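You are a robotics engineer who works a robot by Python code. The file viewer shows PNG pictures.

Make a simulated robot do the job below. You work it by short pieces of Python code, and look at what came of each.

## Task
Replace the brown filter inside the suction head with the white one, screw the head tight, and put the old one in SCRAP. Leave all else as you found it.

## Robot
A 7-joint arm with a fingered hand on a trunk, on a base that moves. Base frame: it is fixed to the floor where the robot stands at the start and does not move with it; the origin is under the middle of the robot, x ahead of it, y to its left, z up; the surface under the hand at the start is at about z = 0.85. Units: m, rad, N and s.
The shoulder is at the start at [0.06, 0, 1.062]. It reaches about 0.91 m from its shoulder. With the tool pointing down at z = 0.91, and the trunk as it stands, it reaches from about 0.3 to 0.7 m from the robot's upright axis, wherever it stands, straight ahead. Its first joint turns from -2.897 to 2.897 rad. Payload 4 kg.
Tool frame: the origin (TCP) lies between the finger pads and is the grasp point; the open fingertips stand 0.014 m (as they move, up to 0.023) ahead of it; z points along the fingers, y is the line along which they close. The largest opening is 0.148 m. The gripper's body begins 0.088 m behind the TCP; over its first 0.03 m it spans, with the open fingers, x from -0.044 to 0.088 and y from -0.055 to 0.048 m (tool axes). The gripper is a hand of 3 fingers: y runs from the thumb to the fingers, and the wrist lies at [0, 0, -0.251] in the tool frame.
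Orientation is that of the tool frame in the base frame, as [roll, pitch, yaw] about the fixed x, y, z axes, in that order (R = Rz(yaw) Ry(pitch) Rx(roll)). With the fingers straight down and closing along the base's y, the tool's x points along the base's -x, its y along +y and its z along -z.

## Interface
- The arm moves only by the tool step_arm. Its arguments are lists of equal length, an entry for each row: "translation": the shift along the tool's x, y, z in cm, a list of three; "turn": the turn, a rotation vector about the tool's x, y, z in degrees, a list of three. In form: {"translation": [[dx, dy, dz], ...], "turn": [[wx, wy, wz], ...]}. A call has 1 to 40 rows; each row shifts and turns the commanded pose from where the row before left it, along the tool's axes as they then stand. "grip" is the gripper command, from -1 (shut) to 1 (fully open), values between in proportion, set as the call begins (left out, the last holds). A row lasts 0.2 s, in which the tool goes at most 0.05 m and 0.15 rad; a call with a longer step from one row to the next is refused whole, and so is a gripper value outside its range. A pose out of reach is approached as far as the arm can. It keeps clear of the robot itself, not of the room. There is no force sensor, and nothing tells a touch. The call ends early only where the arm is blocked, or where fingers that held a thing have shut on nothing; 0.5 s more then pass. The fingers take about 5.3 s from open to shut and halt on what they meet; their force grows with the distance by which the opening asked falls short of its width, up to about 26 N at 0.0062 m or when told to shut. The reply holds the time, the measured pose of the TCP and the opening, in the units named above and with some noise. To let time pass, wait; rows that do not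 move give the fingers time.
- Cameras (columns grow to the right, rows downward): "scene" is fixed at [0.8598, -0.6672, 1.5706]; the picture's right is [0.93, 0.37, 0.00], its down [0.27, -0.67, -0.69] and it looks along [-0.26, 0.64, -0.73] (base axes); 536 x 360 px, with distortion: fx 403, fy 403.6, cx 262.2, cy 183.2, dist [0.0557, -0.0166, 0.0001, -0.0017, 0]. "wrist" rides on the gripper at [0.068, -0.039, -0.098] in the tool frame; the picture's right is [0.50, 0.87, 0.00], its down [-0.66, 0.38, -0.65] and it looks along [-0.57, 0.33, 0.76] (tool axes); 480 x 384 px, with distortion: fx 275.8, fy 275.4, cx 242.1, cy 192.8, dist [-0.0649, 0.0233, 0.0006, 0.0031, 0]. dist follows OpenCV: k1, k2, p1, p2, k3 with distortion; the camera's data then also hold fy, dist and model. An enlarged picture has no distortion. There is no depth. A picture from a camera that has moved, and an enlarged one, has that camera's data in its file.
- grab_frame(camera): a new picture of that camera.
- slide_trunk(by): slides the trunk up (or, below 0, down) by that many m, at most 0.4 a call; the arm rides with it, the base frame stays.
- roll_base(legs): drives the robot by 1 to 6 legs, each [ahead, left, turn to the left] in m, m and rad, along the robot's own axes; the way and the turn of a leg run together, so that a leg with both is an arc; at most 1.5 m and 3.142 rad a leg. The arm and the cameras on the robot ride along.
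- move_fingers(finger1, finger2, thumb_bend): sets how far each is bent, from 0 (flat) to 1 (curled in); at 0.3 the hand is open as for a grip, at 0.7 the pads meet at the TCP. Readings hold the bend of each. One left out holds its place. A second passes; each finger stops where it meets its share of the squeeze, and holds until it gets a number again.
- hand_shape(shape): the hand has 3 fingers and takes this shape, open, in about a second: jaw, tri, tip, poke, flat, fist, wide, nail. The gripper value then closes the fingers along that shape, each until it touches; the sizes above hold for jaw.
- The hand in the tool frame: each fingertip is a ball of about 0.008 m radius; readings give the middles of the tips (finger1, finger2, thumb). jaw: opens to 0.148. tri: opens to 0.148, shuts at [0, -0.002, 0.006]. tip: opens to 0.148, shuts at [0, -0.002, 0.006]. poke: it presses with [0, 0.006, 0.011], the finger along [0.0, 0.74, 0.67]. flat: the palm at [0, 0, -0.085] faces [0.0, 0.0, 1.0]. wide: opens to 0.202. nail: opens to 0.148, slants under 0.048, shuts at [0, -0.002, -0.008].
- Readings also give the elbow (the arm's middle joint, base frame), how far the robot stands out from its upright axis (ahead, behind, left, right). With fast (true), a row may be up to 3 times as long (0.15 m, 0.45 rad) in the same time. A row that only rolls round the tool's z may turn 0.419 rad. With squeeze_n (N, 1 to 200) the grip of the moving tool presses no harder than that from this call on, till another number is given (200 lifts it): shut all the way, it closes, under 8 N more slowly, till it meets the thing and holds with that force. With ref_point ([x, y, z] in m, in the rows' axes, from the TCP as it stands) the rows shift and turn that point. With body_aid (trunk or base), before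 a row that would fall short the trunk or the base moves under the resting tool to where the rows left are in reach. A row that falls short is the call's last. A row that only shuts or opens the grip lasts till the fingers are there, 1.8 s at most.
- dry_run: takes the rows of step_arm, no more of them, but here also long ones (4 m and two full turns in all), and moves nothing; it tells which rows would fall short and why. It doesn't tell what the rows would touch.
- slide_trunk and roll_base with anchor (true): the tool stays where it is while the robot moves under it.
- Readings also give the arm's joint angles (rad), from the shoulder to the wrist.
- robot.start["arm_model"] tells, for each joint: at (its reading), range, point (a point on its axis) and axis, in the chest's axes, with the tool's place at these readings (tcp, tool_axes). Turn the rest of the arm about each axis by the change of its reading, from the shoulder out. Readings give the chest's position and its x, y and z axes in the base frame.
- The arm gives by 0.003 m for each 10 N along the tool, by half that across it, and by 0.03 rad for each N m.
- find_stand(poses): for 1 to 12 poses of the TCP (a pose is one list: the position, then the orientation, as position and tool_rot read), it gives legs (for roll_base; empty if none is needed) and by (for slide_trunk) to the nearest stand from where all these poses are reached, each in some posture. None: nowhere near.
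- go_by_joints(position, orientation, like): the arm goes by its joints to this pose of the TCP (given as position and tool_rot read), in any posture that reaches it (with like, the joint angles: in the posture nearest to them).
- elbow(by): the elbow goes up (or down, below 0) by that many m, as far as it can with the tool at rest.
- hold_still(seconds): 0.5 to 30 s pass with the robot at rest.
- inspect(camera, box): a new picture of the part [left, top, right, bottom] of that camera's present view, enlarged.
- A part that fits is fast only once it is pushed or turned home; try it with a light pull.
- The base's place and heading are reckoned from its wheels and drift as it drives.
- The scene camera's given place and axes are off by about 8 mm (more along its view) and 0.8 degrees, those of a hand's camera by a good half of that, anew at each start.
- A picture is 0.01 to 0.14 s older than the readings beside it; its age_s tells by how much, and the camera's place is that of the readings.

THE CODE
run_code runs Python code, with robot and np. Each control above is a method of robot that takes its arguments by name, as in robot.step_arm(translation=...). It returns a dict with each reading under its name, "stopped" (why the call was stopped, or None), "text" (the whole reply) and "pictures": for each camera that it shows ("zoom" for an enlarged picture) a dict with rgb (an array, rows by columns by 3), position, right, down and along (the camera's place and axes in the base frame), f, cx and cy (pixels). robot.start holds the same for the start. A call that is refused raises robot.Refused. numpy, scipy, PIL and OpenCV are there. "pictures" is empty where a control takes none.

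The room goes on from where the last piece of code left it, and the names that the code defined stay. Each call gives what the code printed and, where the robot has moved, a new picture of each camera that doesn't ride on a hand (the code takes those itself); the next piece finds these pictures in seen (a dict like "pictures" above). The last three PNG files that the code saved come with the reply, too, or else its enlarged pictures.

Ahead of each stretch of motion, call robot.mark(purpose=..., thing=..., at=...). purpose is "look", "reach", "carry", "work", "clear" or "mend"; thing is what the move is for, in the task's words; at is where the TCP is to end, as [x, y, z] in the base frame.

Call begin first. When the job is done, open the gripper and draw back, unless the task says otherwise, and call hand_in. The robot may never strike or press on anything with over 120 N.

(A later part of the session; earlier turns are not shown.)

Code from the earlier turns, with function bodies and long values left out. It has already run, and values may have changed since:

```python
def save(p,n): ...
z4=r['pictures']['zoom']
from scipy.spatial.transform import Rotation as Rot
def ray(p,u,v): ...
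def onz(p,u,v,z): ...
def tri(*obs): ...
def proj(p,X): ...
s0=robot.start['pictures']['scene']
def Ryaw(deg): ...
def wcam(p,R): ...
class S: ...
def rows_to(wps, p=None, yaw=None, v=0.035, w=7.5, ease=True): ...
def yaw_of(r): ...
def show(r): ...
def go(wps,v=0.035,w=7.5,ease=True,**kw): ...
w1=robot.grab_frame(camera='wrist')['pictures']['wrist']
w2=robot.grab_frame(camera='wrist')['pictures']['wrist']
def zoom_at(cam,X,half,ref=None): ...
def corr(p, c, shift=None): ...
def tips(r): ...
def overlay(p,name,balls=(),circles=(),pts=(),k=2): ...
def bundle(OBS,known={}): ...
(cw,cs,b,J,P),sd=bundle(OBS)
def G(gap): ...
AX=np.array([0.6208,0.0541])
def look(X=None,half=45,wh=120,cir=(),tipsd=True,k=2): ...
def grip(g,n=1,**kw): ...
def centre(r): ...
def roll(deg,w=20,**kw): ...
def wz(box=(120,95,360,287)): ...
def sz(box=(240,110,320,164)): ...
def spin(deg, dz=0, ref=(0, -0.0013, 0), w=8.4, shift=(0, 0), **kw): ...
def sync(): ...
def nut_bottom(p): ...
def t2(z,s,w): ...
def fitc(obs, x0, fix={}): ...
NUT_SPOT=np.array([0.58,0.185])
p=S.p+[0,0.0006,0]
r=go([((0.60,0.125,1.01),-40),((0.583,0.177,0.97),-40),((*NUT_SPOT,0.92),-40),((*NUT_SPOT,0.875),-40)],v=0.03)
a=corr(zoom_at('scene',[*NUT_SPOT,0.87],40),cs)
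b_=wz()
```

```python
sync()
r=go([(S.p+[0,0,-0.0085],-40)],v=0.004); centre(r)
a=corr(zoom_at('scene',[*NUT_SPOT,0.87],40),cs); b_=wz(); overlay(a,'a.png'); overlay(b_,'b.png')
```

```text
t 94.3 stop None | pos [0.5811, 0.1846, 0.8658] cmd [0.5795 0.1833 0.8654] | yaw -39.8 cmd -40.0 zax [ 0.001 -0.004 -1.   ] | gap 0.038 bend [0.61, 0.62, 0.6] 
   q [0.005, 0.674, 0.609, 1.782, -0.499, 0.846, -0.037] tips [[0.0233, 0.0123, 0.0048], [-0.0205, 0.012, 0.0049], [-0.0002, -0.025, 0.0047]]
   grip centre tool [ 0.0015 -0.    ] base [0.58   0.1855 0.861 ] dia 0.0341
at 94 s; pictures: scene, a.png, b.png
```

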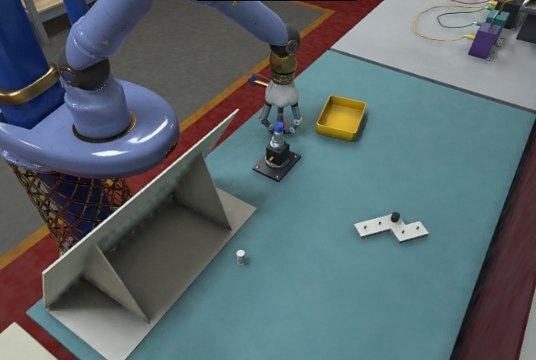

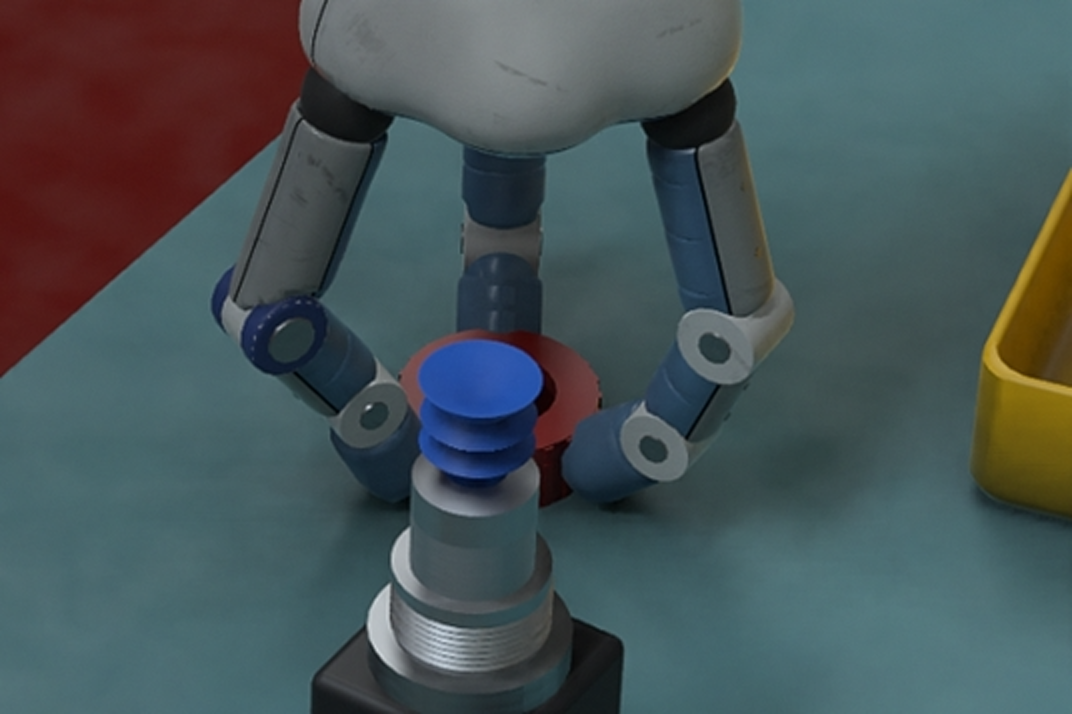

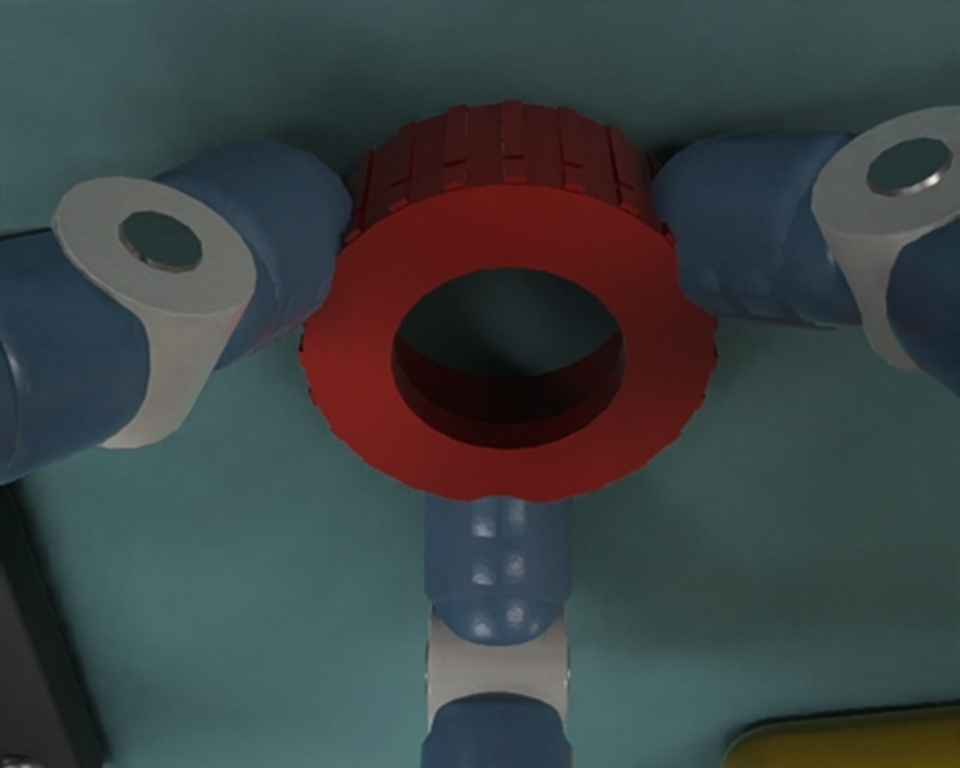

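```python
robot.mark(purpose='clear',thing='red nut of the suction head',at=[*NUT_SPOT,0.93])
r=grip(G(0.054)); r_nut=r
zN=wz(); overlay(zN,'c.png')
sync()
AX=np.array([0.6209,0.0538])
robot.mark(purpose='reach',thing='cup holder of the suction head',at=[*AX,0.9535])
r=go([(S.p+[0,0,0.06],-40),((0.585,0.17,0.985),-40),((0.60,0.12,1.015),-40),((0.619,0.06,1.012),-40),((*AX,0.995),-40),((*AX,0.9535),-40)],v=0.028)
a=sz(); b_=wz(); overlay(a,'a.png'); overlay(b_,'b.png')
```

```text
t 95.5 stop None | pos [0.5812, 0.1846, 0.8656] cmd [0.5795 0.1833 0.8654] | yaw -39.8 cmd -40.0 zax [ 0.001 -0.004 -1.   ] | gap 0.0552 bend [0.56, 0.56, 0.55] 
   q [0.005, 0.674, 0.607, 1.782, -0.499, 0.846, -0.037] tips [[0.0299, 0.0166, 0.0047], [-0.0301, 0.017, 0.0057], [0.0002, -0.0342, 0.005]]
t 98.6 stop None | pos [0.6208, 0.0555, 0.9521] cmd [0.6209 0.0538 0.9535] | yaw -39.7 cmd -40.0 zax [ 0.001 -0.004 -1.   ] | gap 0.0557 bend [0.56, 0.56, 0.55] 
   q [0.335, 0.525, 0.66, 1.709, -0.368, 1.037, -0.426] tips [[0.0299, 0.0166, 0.0047], [-0.0301, 0.017, 0.0057], [0.0004, -0.0353, 0.0056]]
at 99 s; pictures: scene, c.png, a.png, b.png
```

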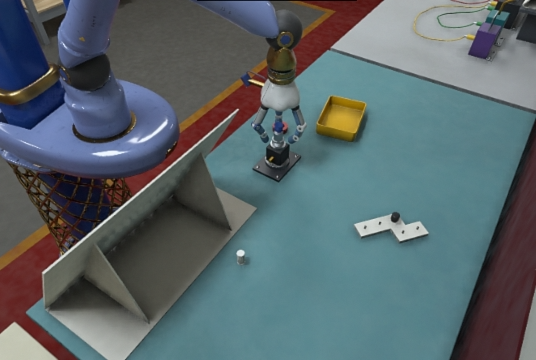

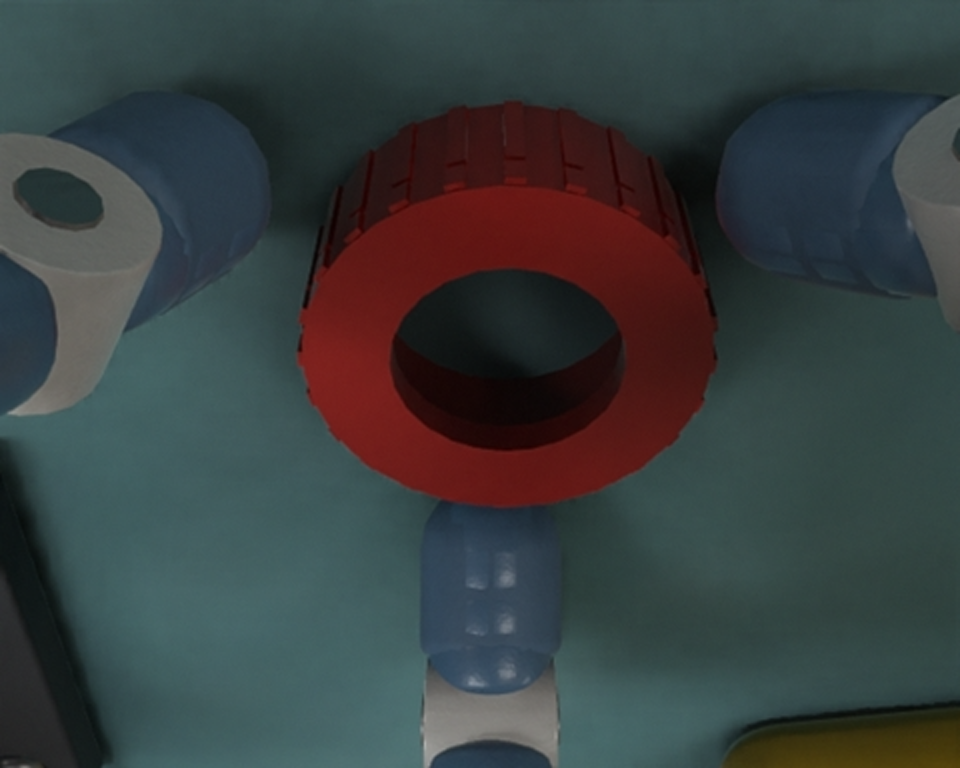

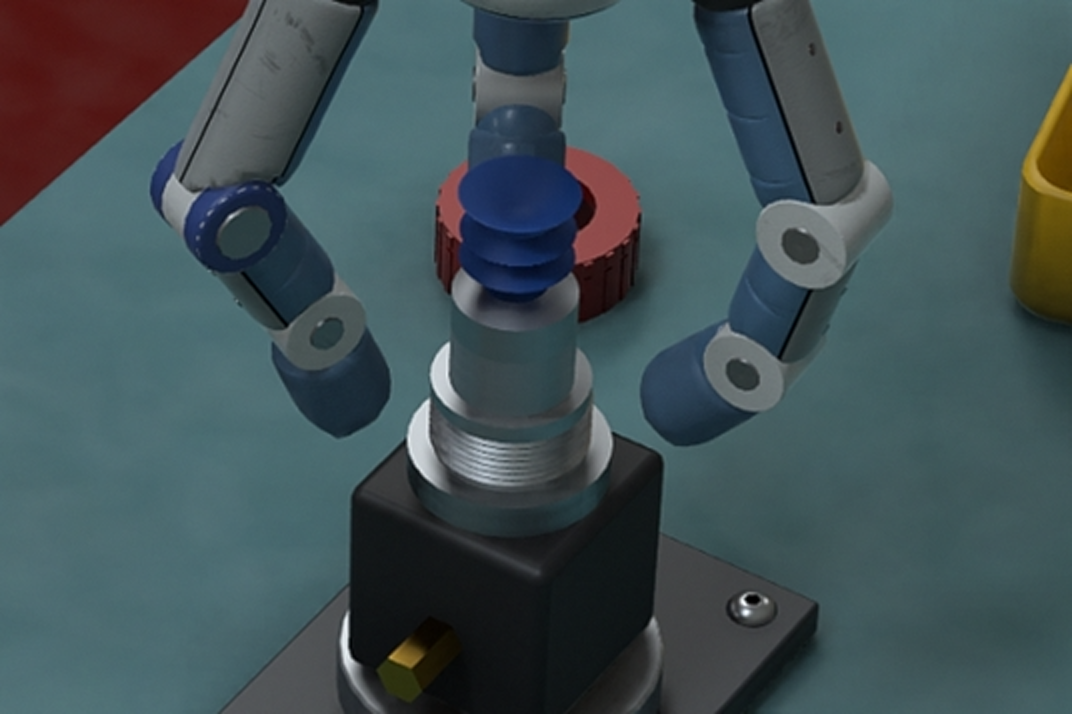

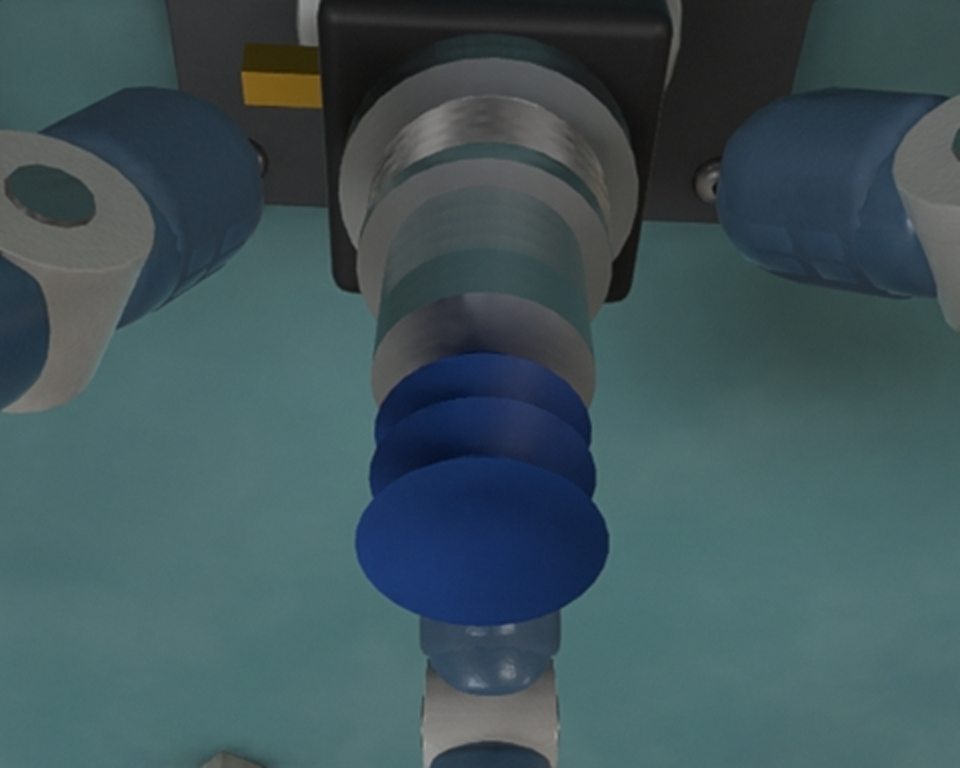

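```python
zh0=(a,b_); sync()
r=go([((0.6209,0.0541,0.9535),-40)],ease=False,grip=G(0.034),squeeze_n=12)
r=grip(-1); centre(r)
a=sz(); b_=wz(); overlay(a,'a.png'); overlay(b_,'b.png')
```

```text
t 99.2 stop None | pos [0.6211, 0.0523, 0.9538] cmd [0.6209 0.0541 0.9535] | yaw -39.8 cmd -40.0 zax [ 0.001 -0.004 -1.   ] | gap 0.0478 bend [0.59, 0.59, 0.57] 
   q [0.34, 0.524, 0.661, 1.703, -0.365, 1.042, -0.431] tips [[0.0251, 0.0143, 0.0058], [-0.0249, 0.0135, 0.0046], [0.0001, -0.0294, 0.0055]]
t 100.7 stop None | pos [0.6211, 0.0524, 0.9536] cmd [0.6209 0.0541 0.9535] | yaw -39.8 cmd -40.0 zax [ 0.001 -0.004 -1.   ] | gap 0.0198 bend [0.65, 0.66, 0.65] 
   q [0.339, 0.524, 0.661, 1.703, -0.367, 1.042, -0.431] tips [[0.0147, 0.0086, 0.0067], [-0.014, 0.0087, 0.0047], [-0.0006, -0.0169, 0.0048]]
   grip centre tool [ 0.0003 -0.0001] base [0.6208 0.0525 0.9482] dia 0.0176
at 101 s; pictures: scene, a.png, b.png
```

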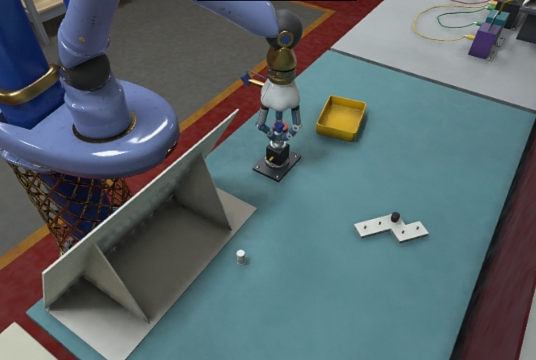

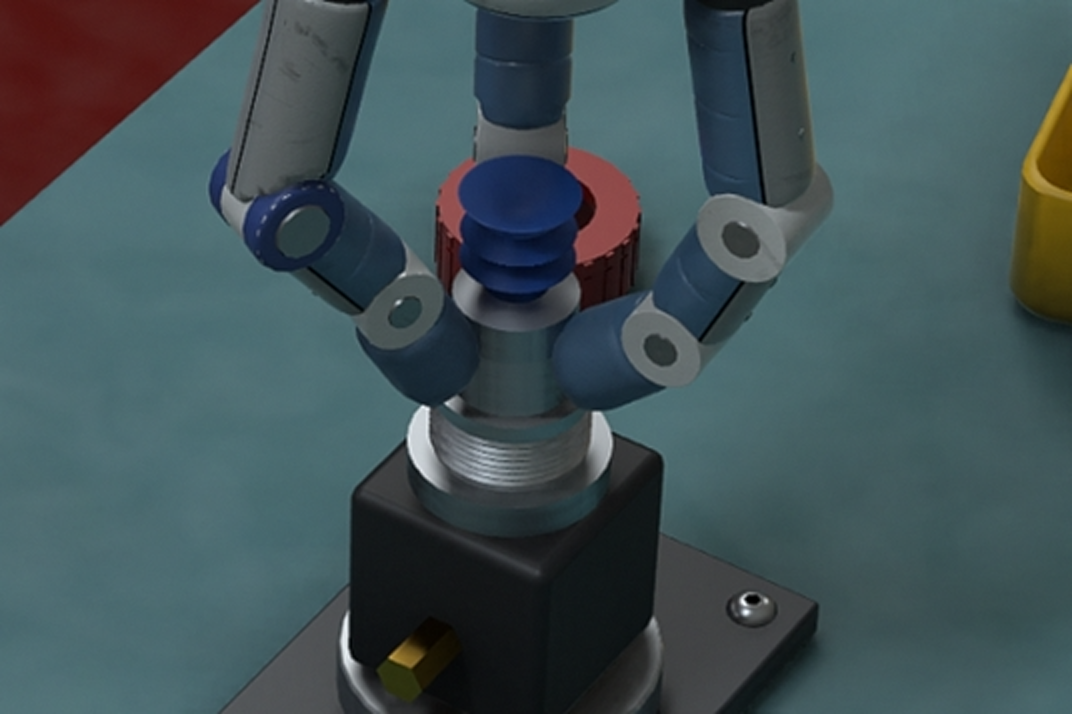

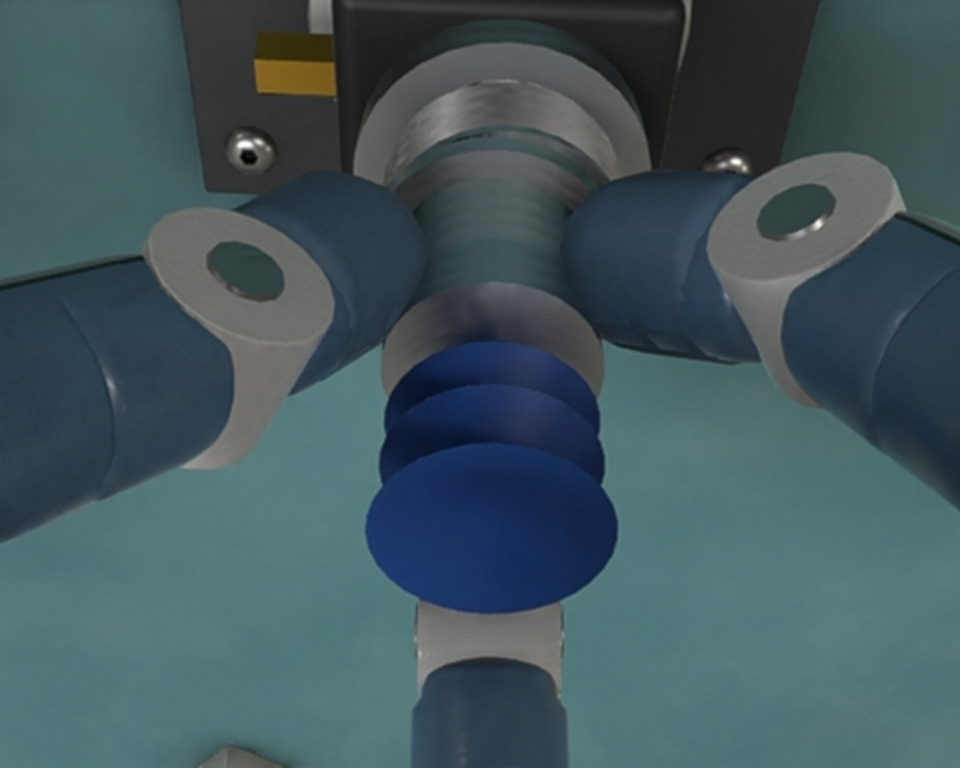

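```python
zh1=(a,b_); r_h=S.r; sync()
H_SPOT=np.array([0.725,-0.02])
robot.mark(purpose='carry',thing='cup holder of the suction head',at=[*H_SPOT,0.872])
r=go([(S.p+[0,0.0007,0.004],-40),(S.p+[0,0.0007,0.045],-40)],v=0.008); centre(r)
a=sz((240,103,320,157)); b_=wz((120,50,360,242)); overlay(a,'a.png'); overlay(b_,'b.png')
```

```text
t 102.8 stop None | pos [0.6206, 0.0535, 0.9997] cmd [0.6211 0.0531 0.9986] | yaw -39.8 cmd -40.0 zax [ 0.001 -0.004 -1.   ] | gap 0.0198 bend [0.65, 0.66, 0.65] 
   q [0.354, 0.463, 0.682, 1.639, -0.316, 1.154, -0.469] tips [[0.0151, 0.0083, 0.006], [-0.014, 0.0087, 0.0047], [0.0007, -0.0171, 0.0063]]
   grip centre tool [ 0.0004 -0.0002] base [0.6202 0.0536 0.994 ] dia 0.0179
at 103 s; pictures: scene, a.png, b.png
```

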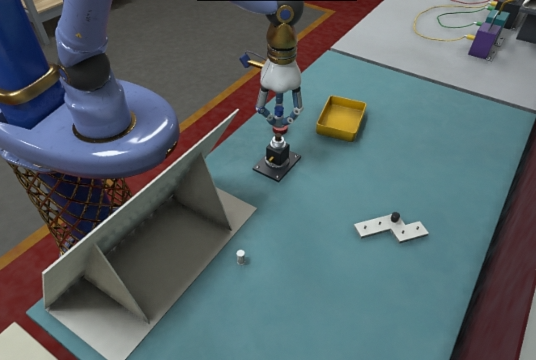

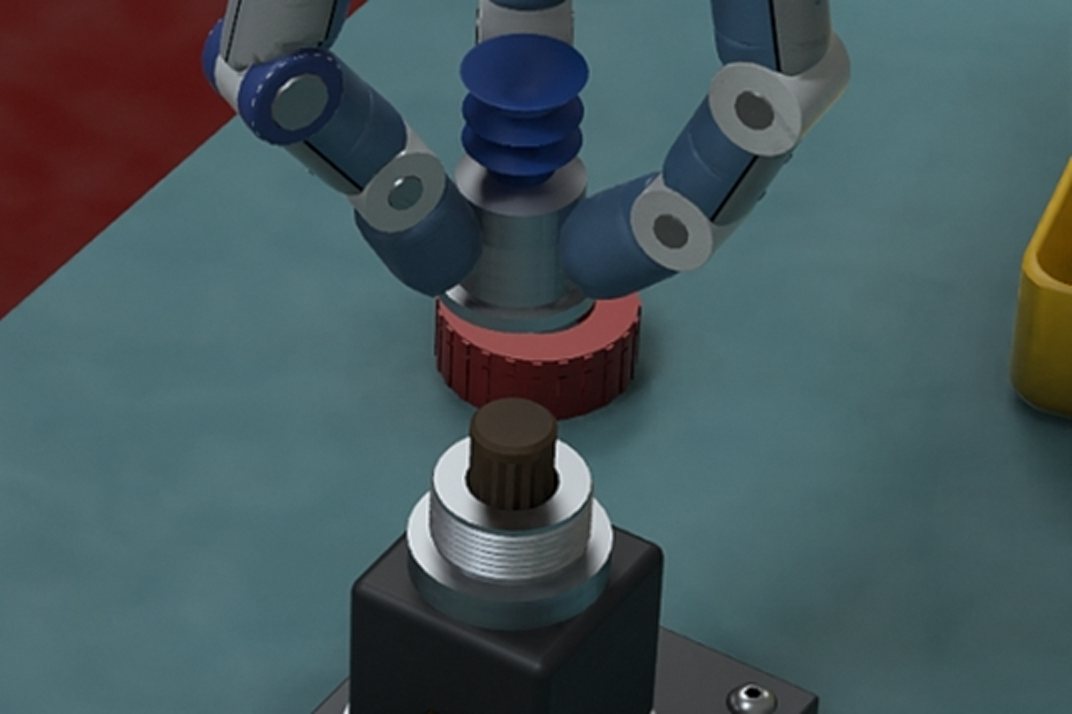

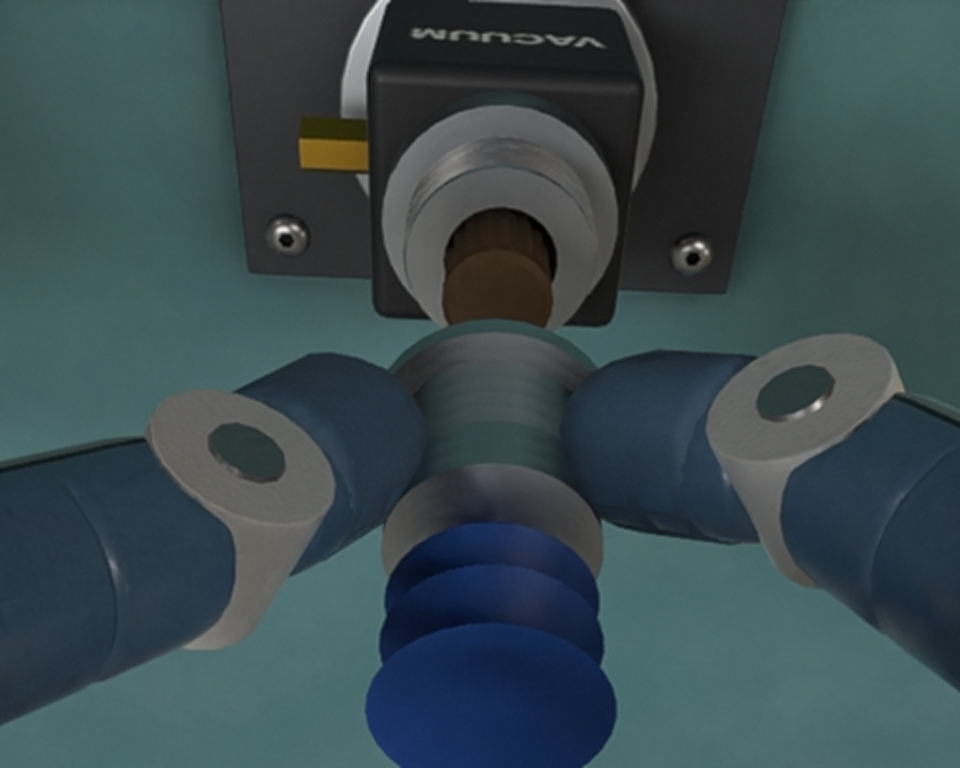

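```python
zh2=(a,b_); r_h2=S.r
print('neck top',fitc([(a,[(433,480),(591,482),(512,531),(460,443),(570,446)]),(b_,[(408,250),(598,252),(502,167),(440,187),(565,189)])],[*AX,0.936,0.015]))
print('bore',fitc([(a,[(466,480),(559,482),(512,510)]),(b_,[(445,258),(556,260),(501,208)])],[*AX,0.936,0.0087]))
print('filter top',fitc([(a,[(471,425),(556,426),(513,398),(513,451)]),(b_,[(443,297),(552,298),(497,251)])],[*AX,0.95,0.008]))
print('held cup',fitc([(a,[(460,71),(589,72),(524,33),(524,110)]),(b_,[(366,706),(616,707),(491,624)])],[*AX,1.027,0.011]))
print('held stem top',fitc([(a,[(455,175),(588,177),(521,216)]),(b_,[(382,548),(604,550),(493,464)])],[*AX,1.005,0.0117]))
print('held flange bottom',fitc([(a,[(518,333),(460,317),(580,316)]),(b_,[(495,320),(420,344),(570,345)])],[*AX,0.982,0.015],{3:0.015}))
r=go([((0.68,0.012,0.995),-40),((0.72,-0.017,0.96),-40),((*H_SPOT,0.92),-40),((*H_SPOT,0.880),-40)],v=0.028)
r=go([((*H_SPOT,0.8712+(S.p[2]-r['position'][2])*0.5),-40)],v=0.004)
a=corr(zoom_at('scene',[*H_SPOT,0.88],40),cs); b_=wz(); overlay(a,'a.png'); overlay(b_,'b.png')
```

```text
neck top (array([0.621 , 0.0543, 0.936 , 0.0145]), 0.00039)
bore (array([0.621 , 0.054 , 0.9362, 0.0085]), 0.00018)
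filter top (array([0.6209, 0.0536, 0.9497, 0.0077]), 0.00016)
held cup (array([0.6204, 0.0528, 1.0285, 0.0111]), 0.00014)
held stem top (array([0.6206, 0.0529, 1.0063, 0.0115]), 0.00019)
held flange bottom (array([0.6209, 0.0527, 0.9836, 0.015 ]), 0.00043)
t 105.2 stop None | pos [0.7242, -0.0187, 0.8798] cmd [ 0.725 -0.02   0.88 ] | yaw -39.7 cmd -40.0 zax [-0.001 -0.003 -1.   ] | gap 0.0195 bend [0.65, 0.66, 0.64] 
   q [0.326, 0.883, 0.564, 1.302, -0.487, 1.093, -0.581] tips [[0.0151, 0.0083, 0.006], [-0.0154, 0.0089, 0.0052], [0.0007, -0.0171, 0.0063]]
t 106.6 stop None | pos [0.7254, -0.0207, 0.8716] cmd [ 0.725  -0.02    0.8713] | yaw -39.8 cmd -40.0 zax [ 0.001 -0.004 -1.   ] | gap 0.0197 bend [0.65, 0.66, 0.64] 
   q [0.323, 0.899, 0.559, 1.299, -0.492, 1.08, -0.581] tips [[0.0151, 0.0083, 0.006], [-0.0154, 0.0089, 0.0052], [0.0007, -0.0171, 0.0063]]
at 107 s; pictures: scene, a.png, b.png
```

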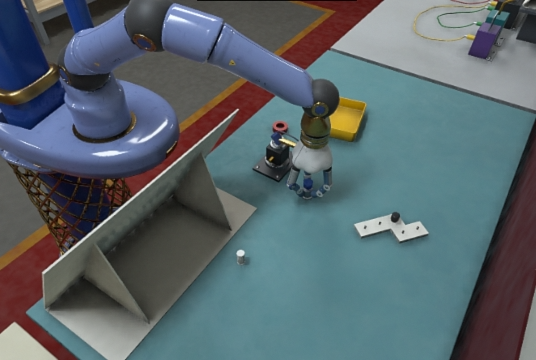

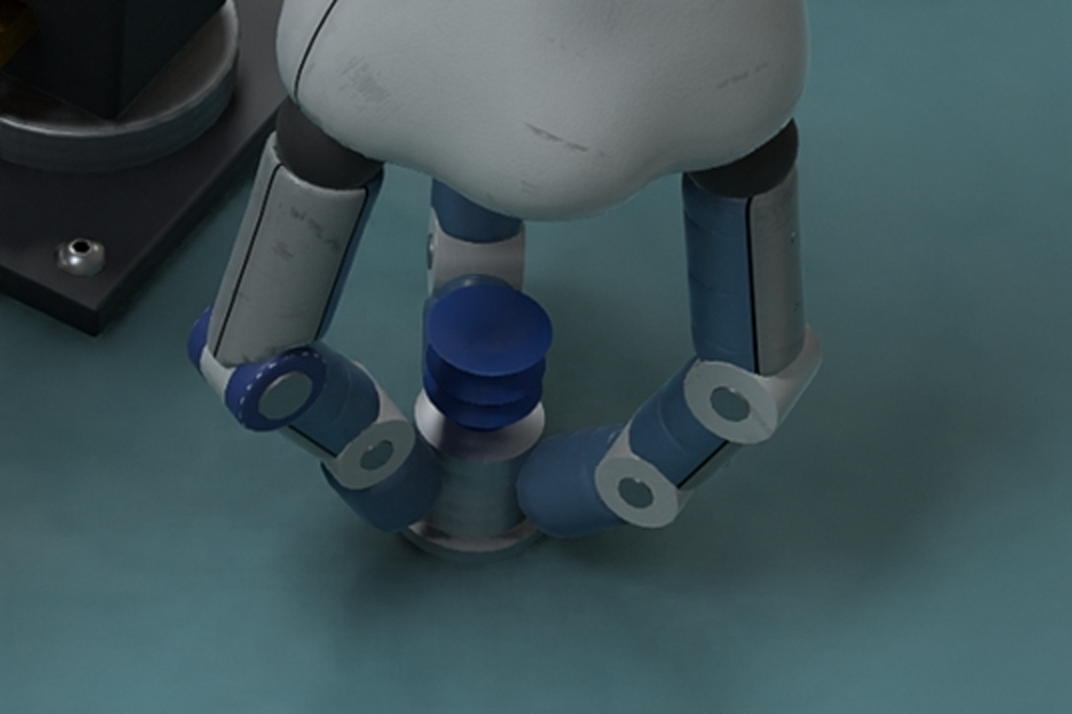

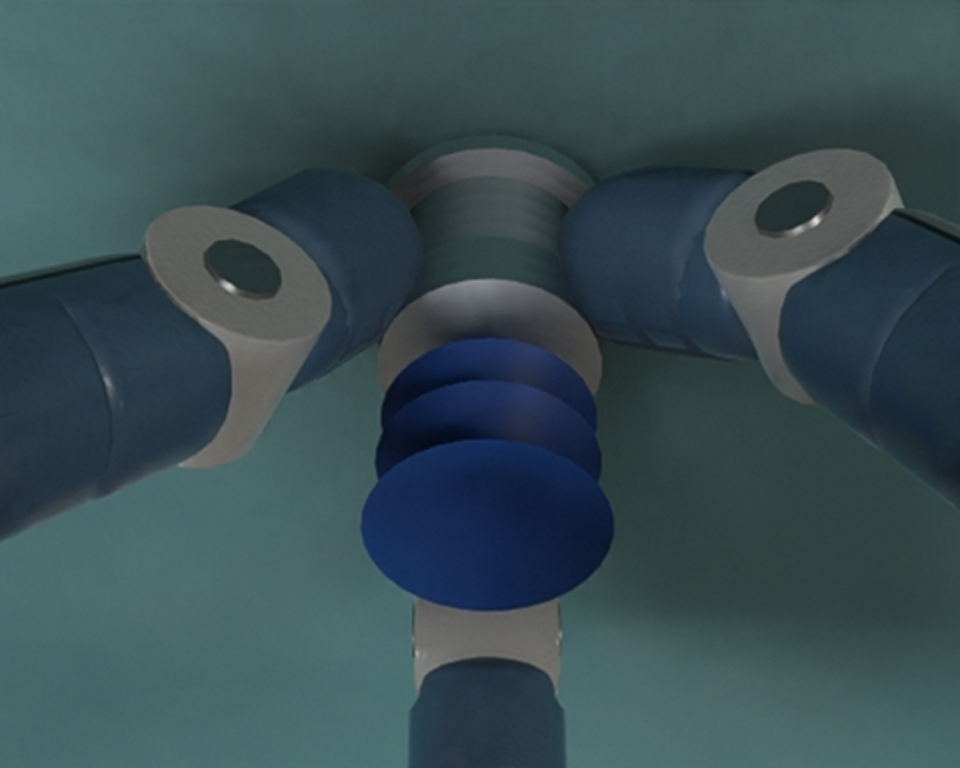

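```python
AM=robot.start['arm_model']
def fk(q,chest):
    Rr=np.eye(3); t=np.zeros(3); pts=[]
    for i in range(7):
        p=np.array(AM['point'][i]); ax_=np.array(AM['axis'][i]); pts.append(Rr@p+t)
        Ri=Rot.from_rotvec(ax_/np.linalg.norm(ax_)*(q[i]-AM['at'][i])).as_matrix()
        t=t+Rr@(p-Ri@p); Rr=Rr@Ri
    return np.array(pts)+chest, Rr@np.array(AM['tcp'])+t+chest, Rr@np.array(AM['tool_axes']).T
TLc=tri((corr(s0,cs),238,110),(corr(w1,cw),431,231),(corr(w2,cw),332,188)); print('TL',TLc)
TLc=TLc[0]; TRc=onz(corr(s0,cs),43,272,TLc[2]); print(TRc)
EDGE=np.linspace(TLc,TRc,100)
def clear(q,chest):
    pts,_,_=fk(q,np.array(chest)); L=np.r_[np.linspace(pts[3],pts[4],10),np.linspace(pts[4],pts[5],40),np.linspace(pts[5],pts[6],10)]
    return round(float(np.linalg.norm(L[:,None]-EDGE[None],axis=2).min()),3)
print('forearm axis to board edge',clear(S.r['joint angles'],S.r['chest position']))
save(robot.inspect(camera='scene',box=[140,0,380,160])['pictures']['zoom'],'c.png')
r=go([(S.p+[0,0,-0.001],-40)],ease=False)
robot.mark(purpose='clear',thing='cup holder of the suction head',at=[*H_SPOT,0.93])
r=grip(G(0.042)); r_hs=r
zH=(corr(zoom_at('scene',[*H_SPOT,0.88],40),cs),wz())
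robot.mark(purpose='reach',thing='brown filter',at=[*AX,0.948])
r=go([((*H_SPOT,0.93),-40),((0.715,-0.012,0.965),-40),((0.68,0.012,0.985),-40),((0.628,0.049,0.982),-40),((*AX,0.97),-40),((*AX,0.953),-40)],v=0.025)
a=sz(); b_=wz(); overlay(a,'a.png'); overlay(b_,'b.png')
```

```text
TL (array([ 0.5906, -0.0989,  1.1188]), [0.0014, 0.0006, 0.0012])
[ 0.5013 -0.5104  1.1188]
forearm axis to board edge 0.082
t 107.3 stop None | pos [0.7247, -0.0193, 0.8711] cmd [ 0.725  -0.02    0.8703] | yaw -39.8 cmd -40.0 zax [ 0.001 -0.004 -1.   ] | gap 0.0197 bend [0.65, 0.66, 0.64] 
   q [0.325, 0.897, 0.559, 1.302, -0.492, 1.079, -0.581] tips [[0.0151, 0.0083, 0.006], [-0.0154, 0.0089, 0.0052], [0.0007, -0.0171, 0.0063]]
t 108.6 stop None | pos [0.7247, -0.0193, 0.8711] cmd [ 0.725  -0.02    0.8703] | yaw -39.8 cmd -40.0 zax [ 0.001 -0.004 -1.   ] | gap 0.0409 bend [0.59, 0.59, 0.59] 
   q [0.325, 0.897, 0.559, 1.302, -0.492, 1.079, -0.581] tips [[0.0251, 0.0139, 0.0061], [-0.0247, 0.014, 0.0056], [-0.0001, -0.0294, 0.0057]]
t 111.3 stop None | pos [0.6204, 0.0541, 0.9537] cmd [0.6209 0.0538 0.953 ] | yaw -39.7 cmd -40.0 zax [-0.001 -0.005 -1.   ] | gap 0.041 bend [0.59, 0.59, 0.59] 
   q [0.34, 0.524, 0.665, 1.71, -0.37, 1.038, -0.424] tips [[0.0251, 0.0139, 0.0061], [-0.025, 0.0155, 0.0059], [-0.0001, -0.0294, 0.0057]]
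at 111 s; pictures: scene, c.png, a.png, b.png
```

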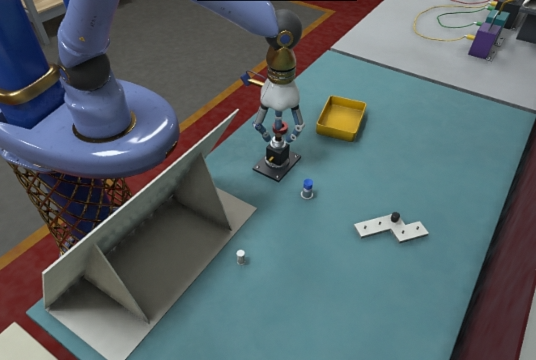

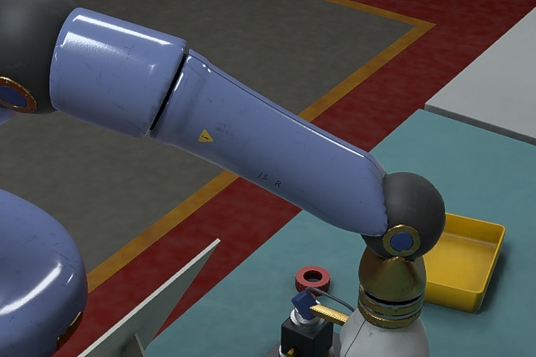

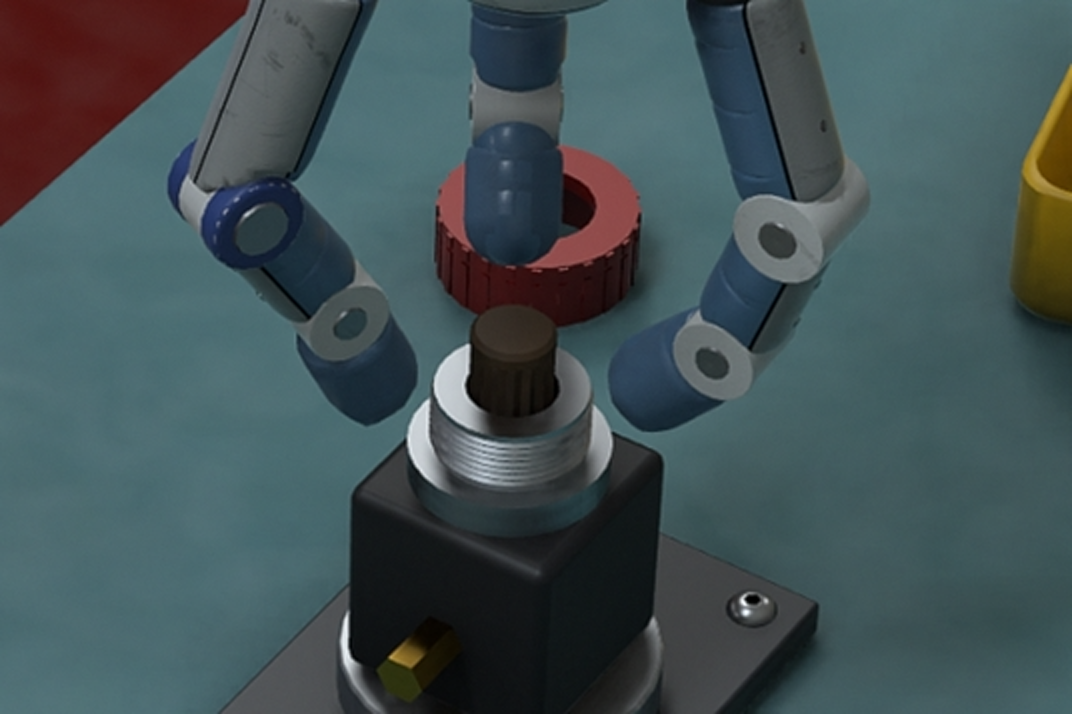

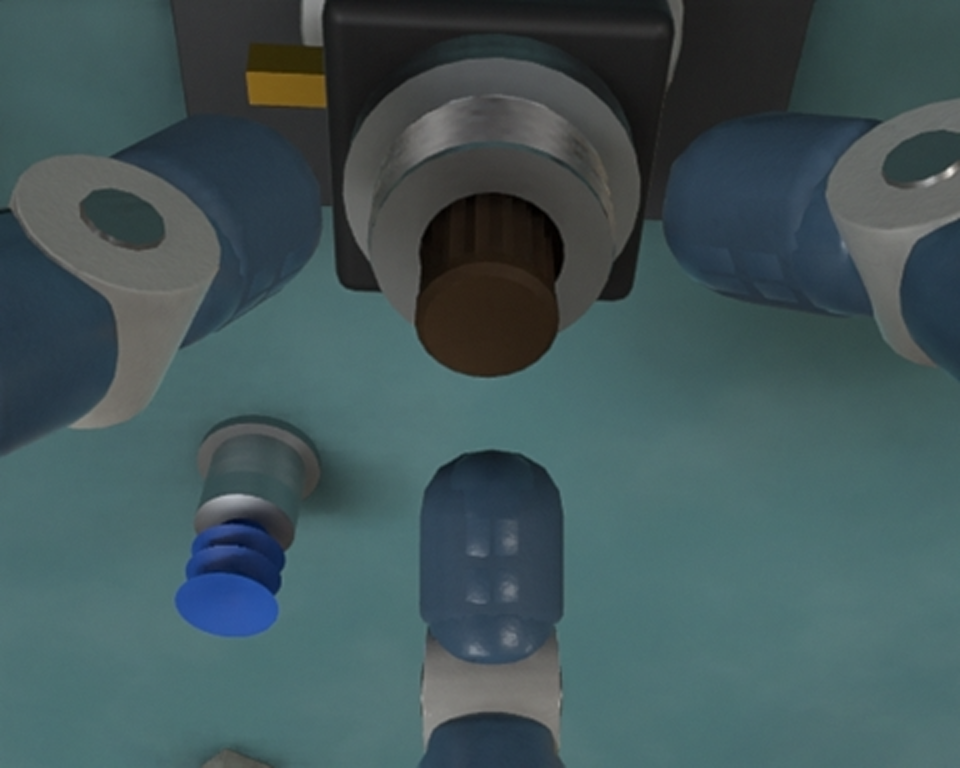

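```python
zf0=(a,b_); r_f0=S.r
r=go([((0.6211,0.0538,0.9477),-40)],v=0.004,ease=False,grip=G(0.03),squeeze_n=10)
r=grip(-1); centre(r)
a=sz(); b_=wz(); overlay(a,'a.png'); overlay(b_,'b.png')
```

```text
t 112.2 stop None | pos [0.6206, 0.0525, 0.948] cmd [0.6211 0.0538 0.9477] | yaw -39.7 cmd -40.0 zax [ 0.001 -0.004 -1.   ] | gap 0.0296 bend [0.62, 0.62, 0.62] 
   q [0.339, 0.531, 0.661, 1.714, -0.375, 1.026, -0.422] tips [[0.0187, 0.0113, 0.0062], [-0.0202, 0.0117, 0.0057], [0.0004, -0.0228, 0.0058]]
t 113.6 stop None | pos [0.6206, 0.0525, 0.9476] cmd [0.6211 0.0538 0.9477] | yaw -39.8 cmd -40.0 zax [ 0.001 -0.004 -1.   ] | gap 0.0118 bend [0.67, 0.67, 0.67] 
   q [0.339, 0.532, 0.661, 1.714, -0.375, 1.026, -0.422] tips [[0.011, 0.0072, 0.0051], [-0.0123, 0.007, 0.0058], [0.0, -0.0124, 0.0058]]
   grip centre tool [-0.0006  0.0008] base [0.6216 0.0527 0.942 ] dia 0.0105
at 114 s; pictures: scene, a.png, b.png
```

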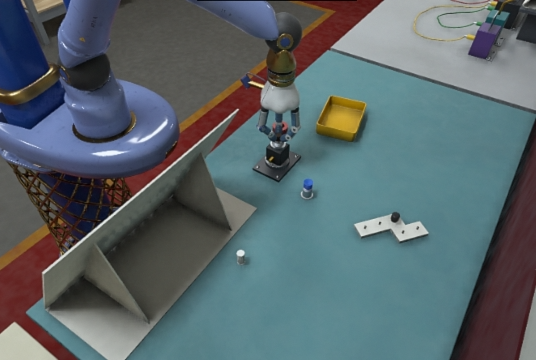

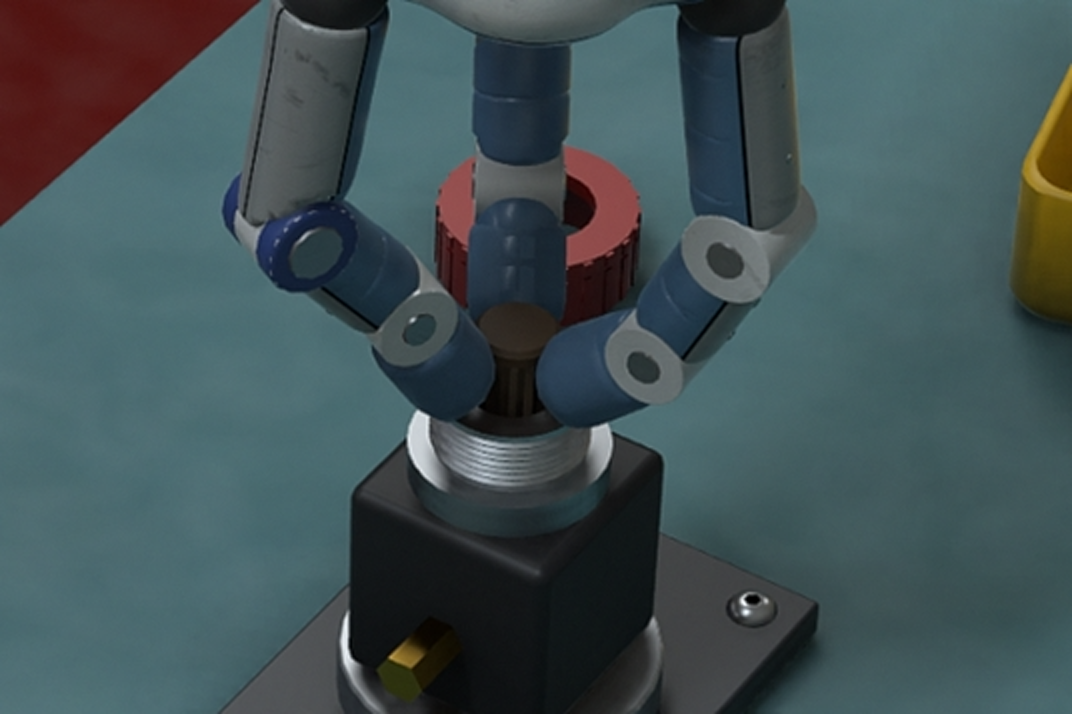

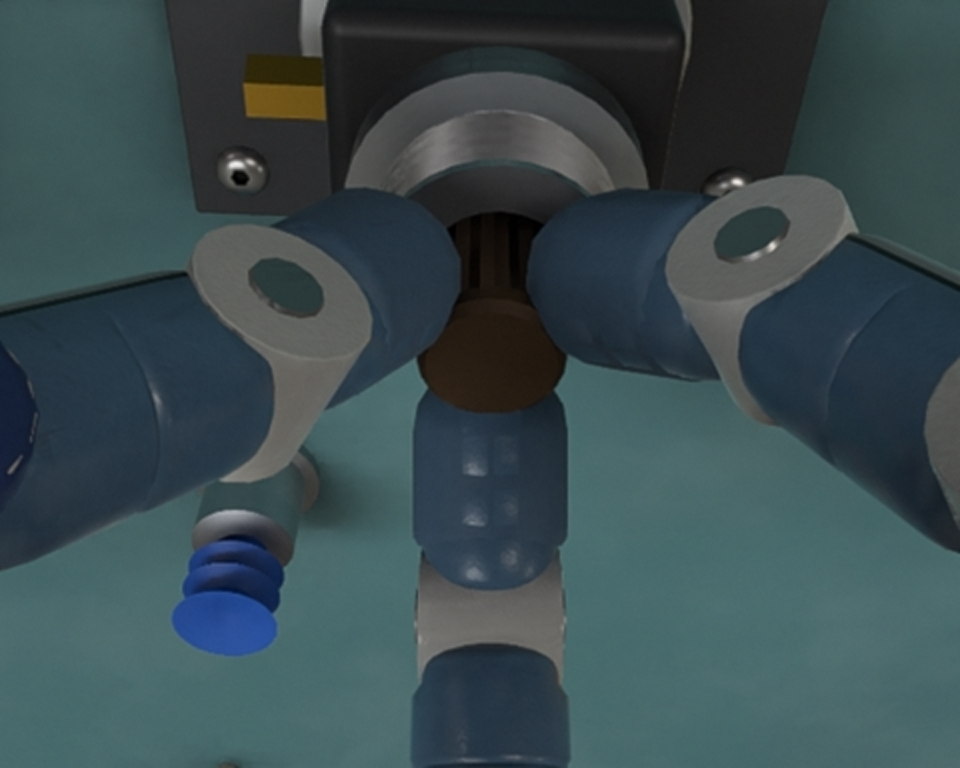

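```python
zf1=(a,b_); r_f1=S.r
z4c=corr(z4,cs)
print('bin bottom corners',onz(z4c,127,287,0.8543),onz(z4c,350,340,0.8543))
for z in (0.885,0.89): print([onz(z4c,*uv,z) for uv in [(208,60),(427,104),(364,288),(127,229)]])
BIN=np.array([0.718,0.258])
robot.mark(purpose='carry',thing='brown filter to SCRAP',at=[*BIN,0.892])
r=go([(S.p+[-0.0004,0.0003,0.048],-40)],v=0.01); centre(r)
a=sz((240,103,320,157)); b_=wz((120,50,360,242)); overlay(a,'a.png'); overlay(b_,'b.png')
```

```text
bin bottom corners [0.6805 0.2102 0.8543] [0.7863 0.2118 0.8543]
[array([0.6755, 0.3598, 0.885 ]), array([0.785 , 0.3635, 0.885 ]), array([0.7874, 0.2121, 0.885 ]), array([0.6763, 0.2134, 0.885 ])]
[array([0.6768, 0.3524, 0.89  ]), array([0.7856, 0.3561, 0.89  ]), array([0.7879, 0.2058, 0.89  ]), array([0.6777, 0.207 , 0.89  ])]
t 115.3 stop None | pos [0.6185, 0.0545, 0.9989] cmd [0.6207 0.0541 0.9957] | yaw -39.8 cmd -40.0 zax [ 0.001 -0.004 -1.   ] | gap 0.0118 bend [0.67, 0.67, 0.67] 
   q [0.354, 0.469, 0.686, 1.639, -0.321, 1.148, -0.464] tips [[0.011, 0.0072, 0.0051], [-0.0123, 0.007, 0.0058], [0.0, -0.0124, 0.0058]]
   grip centre tool [-0.0006  0.0008] base [0.6195 0.0547 0.9933] dia 0.0105
at 115 s; pictures: scene, a.png, b.png
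```

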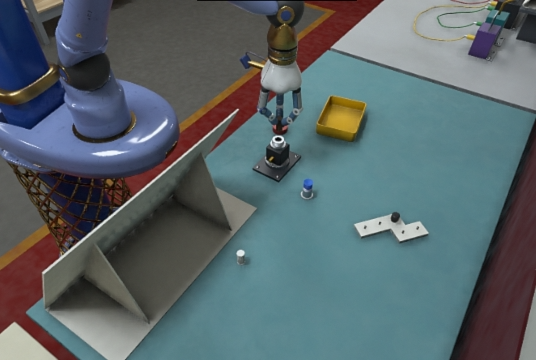

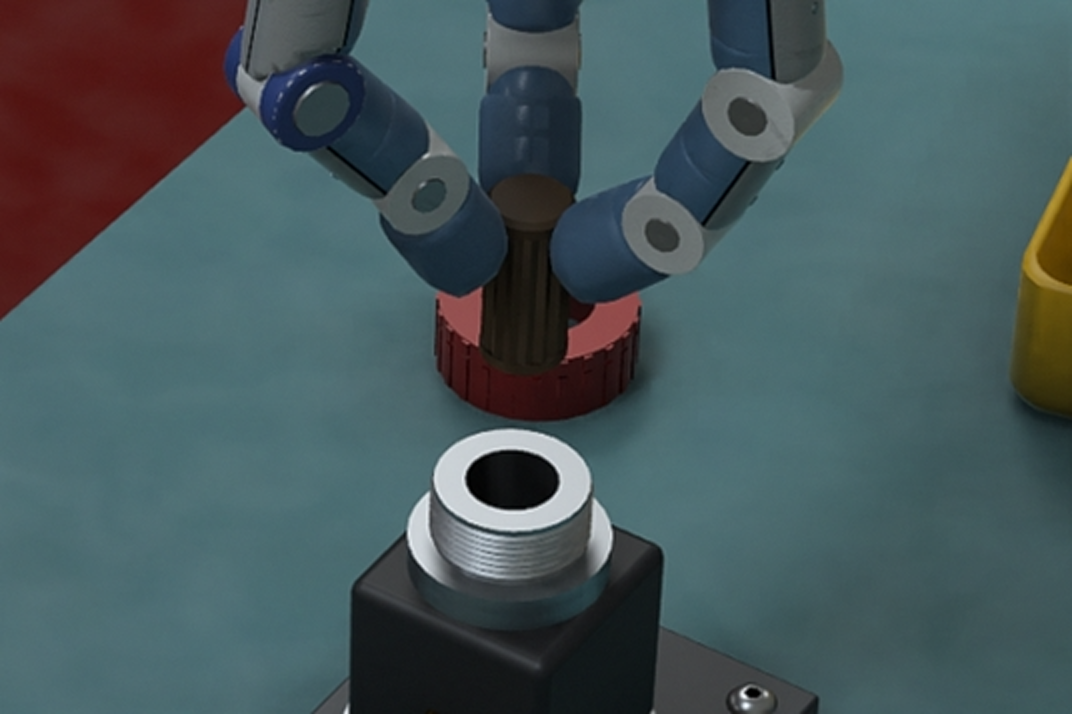

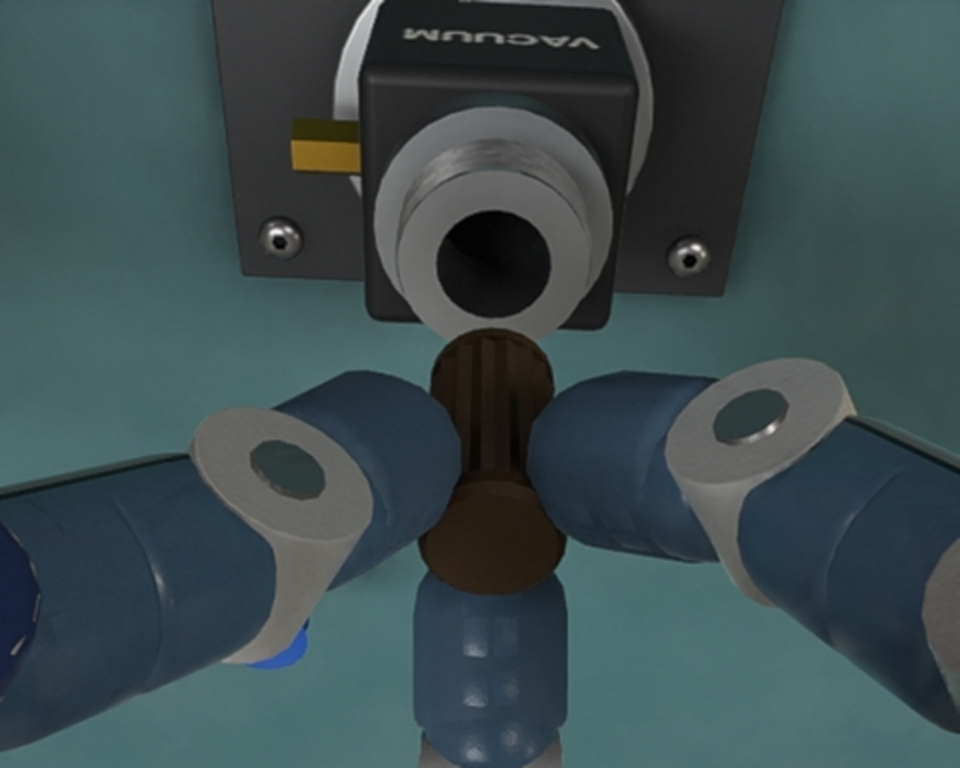

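```python
zf2=(a,b_); r_f2=S.r
print('bore',fitc([(a,[(466,479),(559,480),(512,509),(512,450)]),(b_,[(437,263),(551,265),(494,210),(494,318)])],[*AX,0.936,0.0087]))
print('f top',fitc([(a,[(489,202),(576,203),(532,175),(532,229)]),(b_,[(420,540),(566,540),(493,484),(493,594)])],[*AX,1.0,0.008]))
print('f bottom',fitc([(a,[(481,346),(567,349),(524,375)]),(b_,[(431,383),(554,385),(492,328)])],[*AX,0.968,0.008]))
BIN=np.array([0.72,0.258])
wp=[((0.67,0.16,0.99),-40),((0.712,0.243,0.96),-40),((*BIN,0.93),-40),((*BIN,0.892),-40)]
T,W,Q=rows_to(wp,v=0.03); print(robot.dry_run(translation=T,turn=W))
```

```text
bore (array([0.6206, 0.0549, 0.9355, 0.0086]), 0.0002)
f top (array([0.6222, 0.0544, 0.9999, 0.0078]), 0.00021)
f bottom (array([0.6219, 0.0544, 0.9674, 0.0079]), 0.00017)
{'stopped': None, 'text': 'every row is in reach\nfingertips at the last pose, as now bent (base frame): [[0.716, 0.27, 0.887], [0.734, 0.255, 0.887], [0.712, 0.248, 0.888]]', 'every row is in reach': '', 'fingertips at the last pose, as now bent (base frame)': [[0.716, 0.27, 0.887], [0.734, 0.255, 0.887], [0.712, 0.248, 0.888]], 'pictures': {}}
at 115 s; pictures: scene
```

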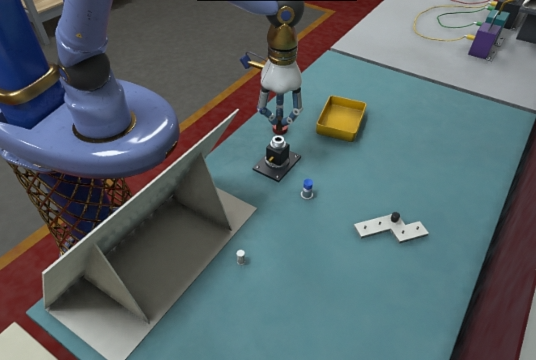

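```python
r=go(wp,v=0.03)
a=corr(zoom_at('scene',[*BIN,0.88],45),cs); b_=robot.grab_frame(camera='wrist')['pictures']['wrist']; overlay(a,'a.png'); overlay(b_,'b.png'); print(r['chest position'],r['elbow'])
```

```text
t 118.1 stop None | pos [0.7187, 0.2573, 0.8915] cmd [0.72  0.258 0.892] | yaw -39.8 cmd -40.0 zax [-0.001 -0.005 -1.   ] | gap 0.0118 bend [0.67, 0.67, 0.66] 
   q [-0.244, 1.073, 0.543, 0.857, -0.49, 1.312, -0.216] tips [[0.011, 0.0072, 0.0051], [-0.0123, 0.007, 0.0058], [0.0, -0.0124, 0.0058]]
[0.0986, -0.0196, 1.0611] [0.4569, 0.0755, 1.1935]
at 118 s; pictures: scene, a.png, b.png
```

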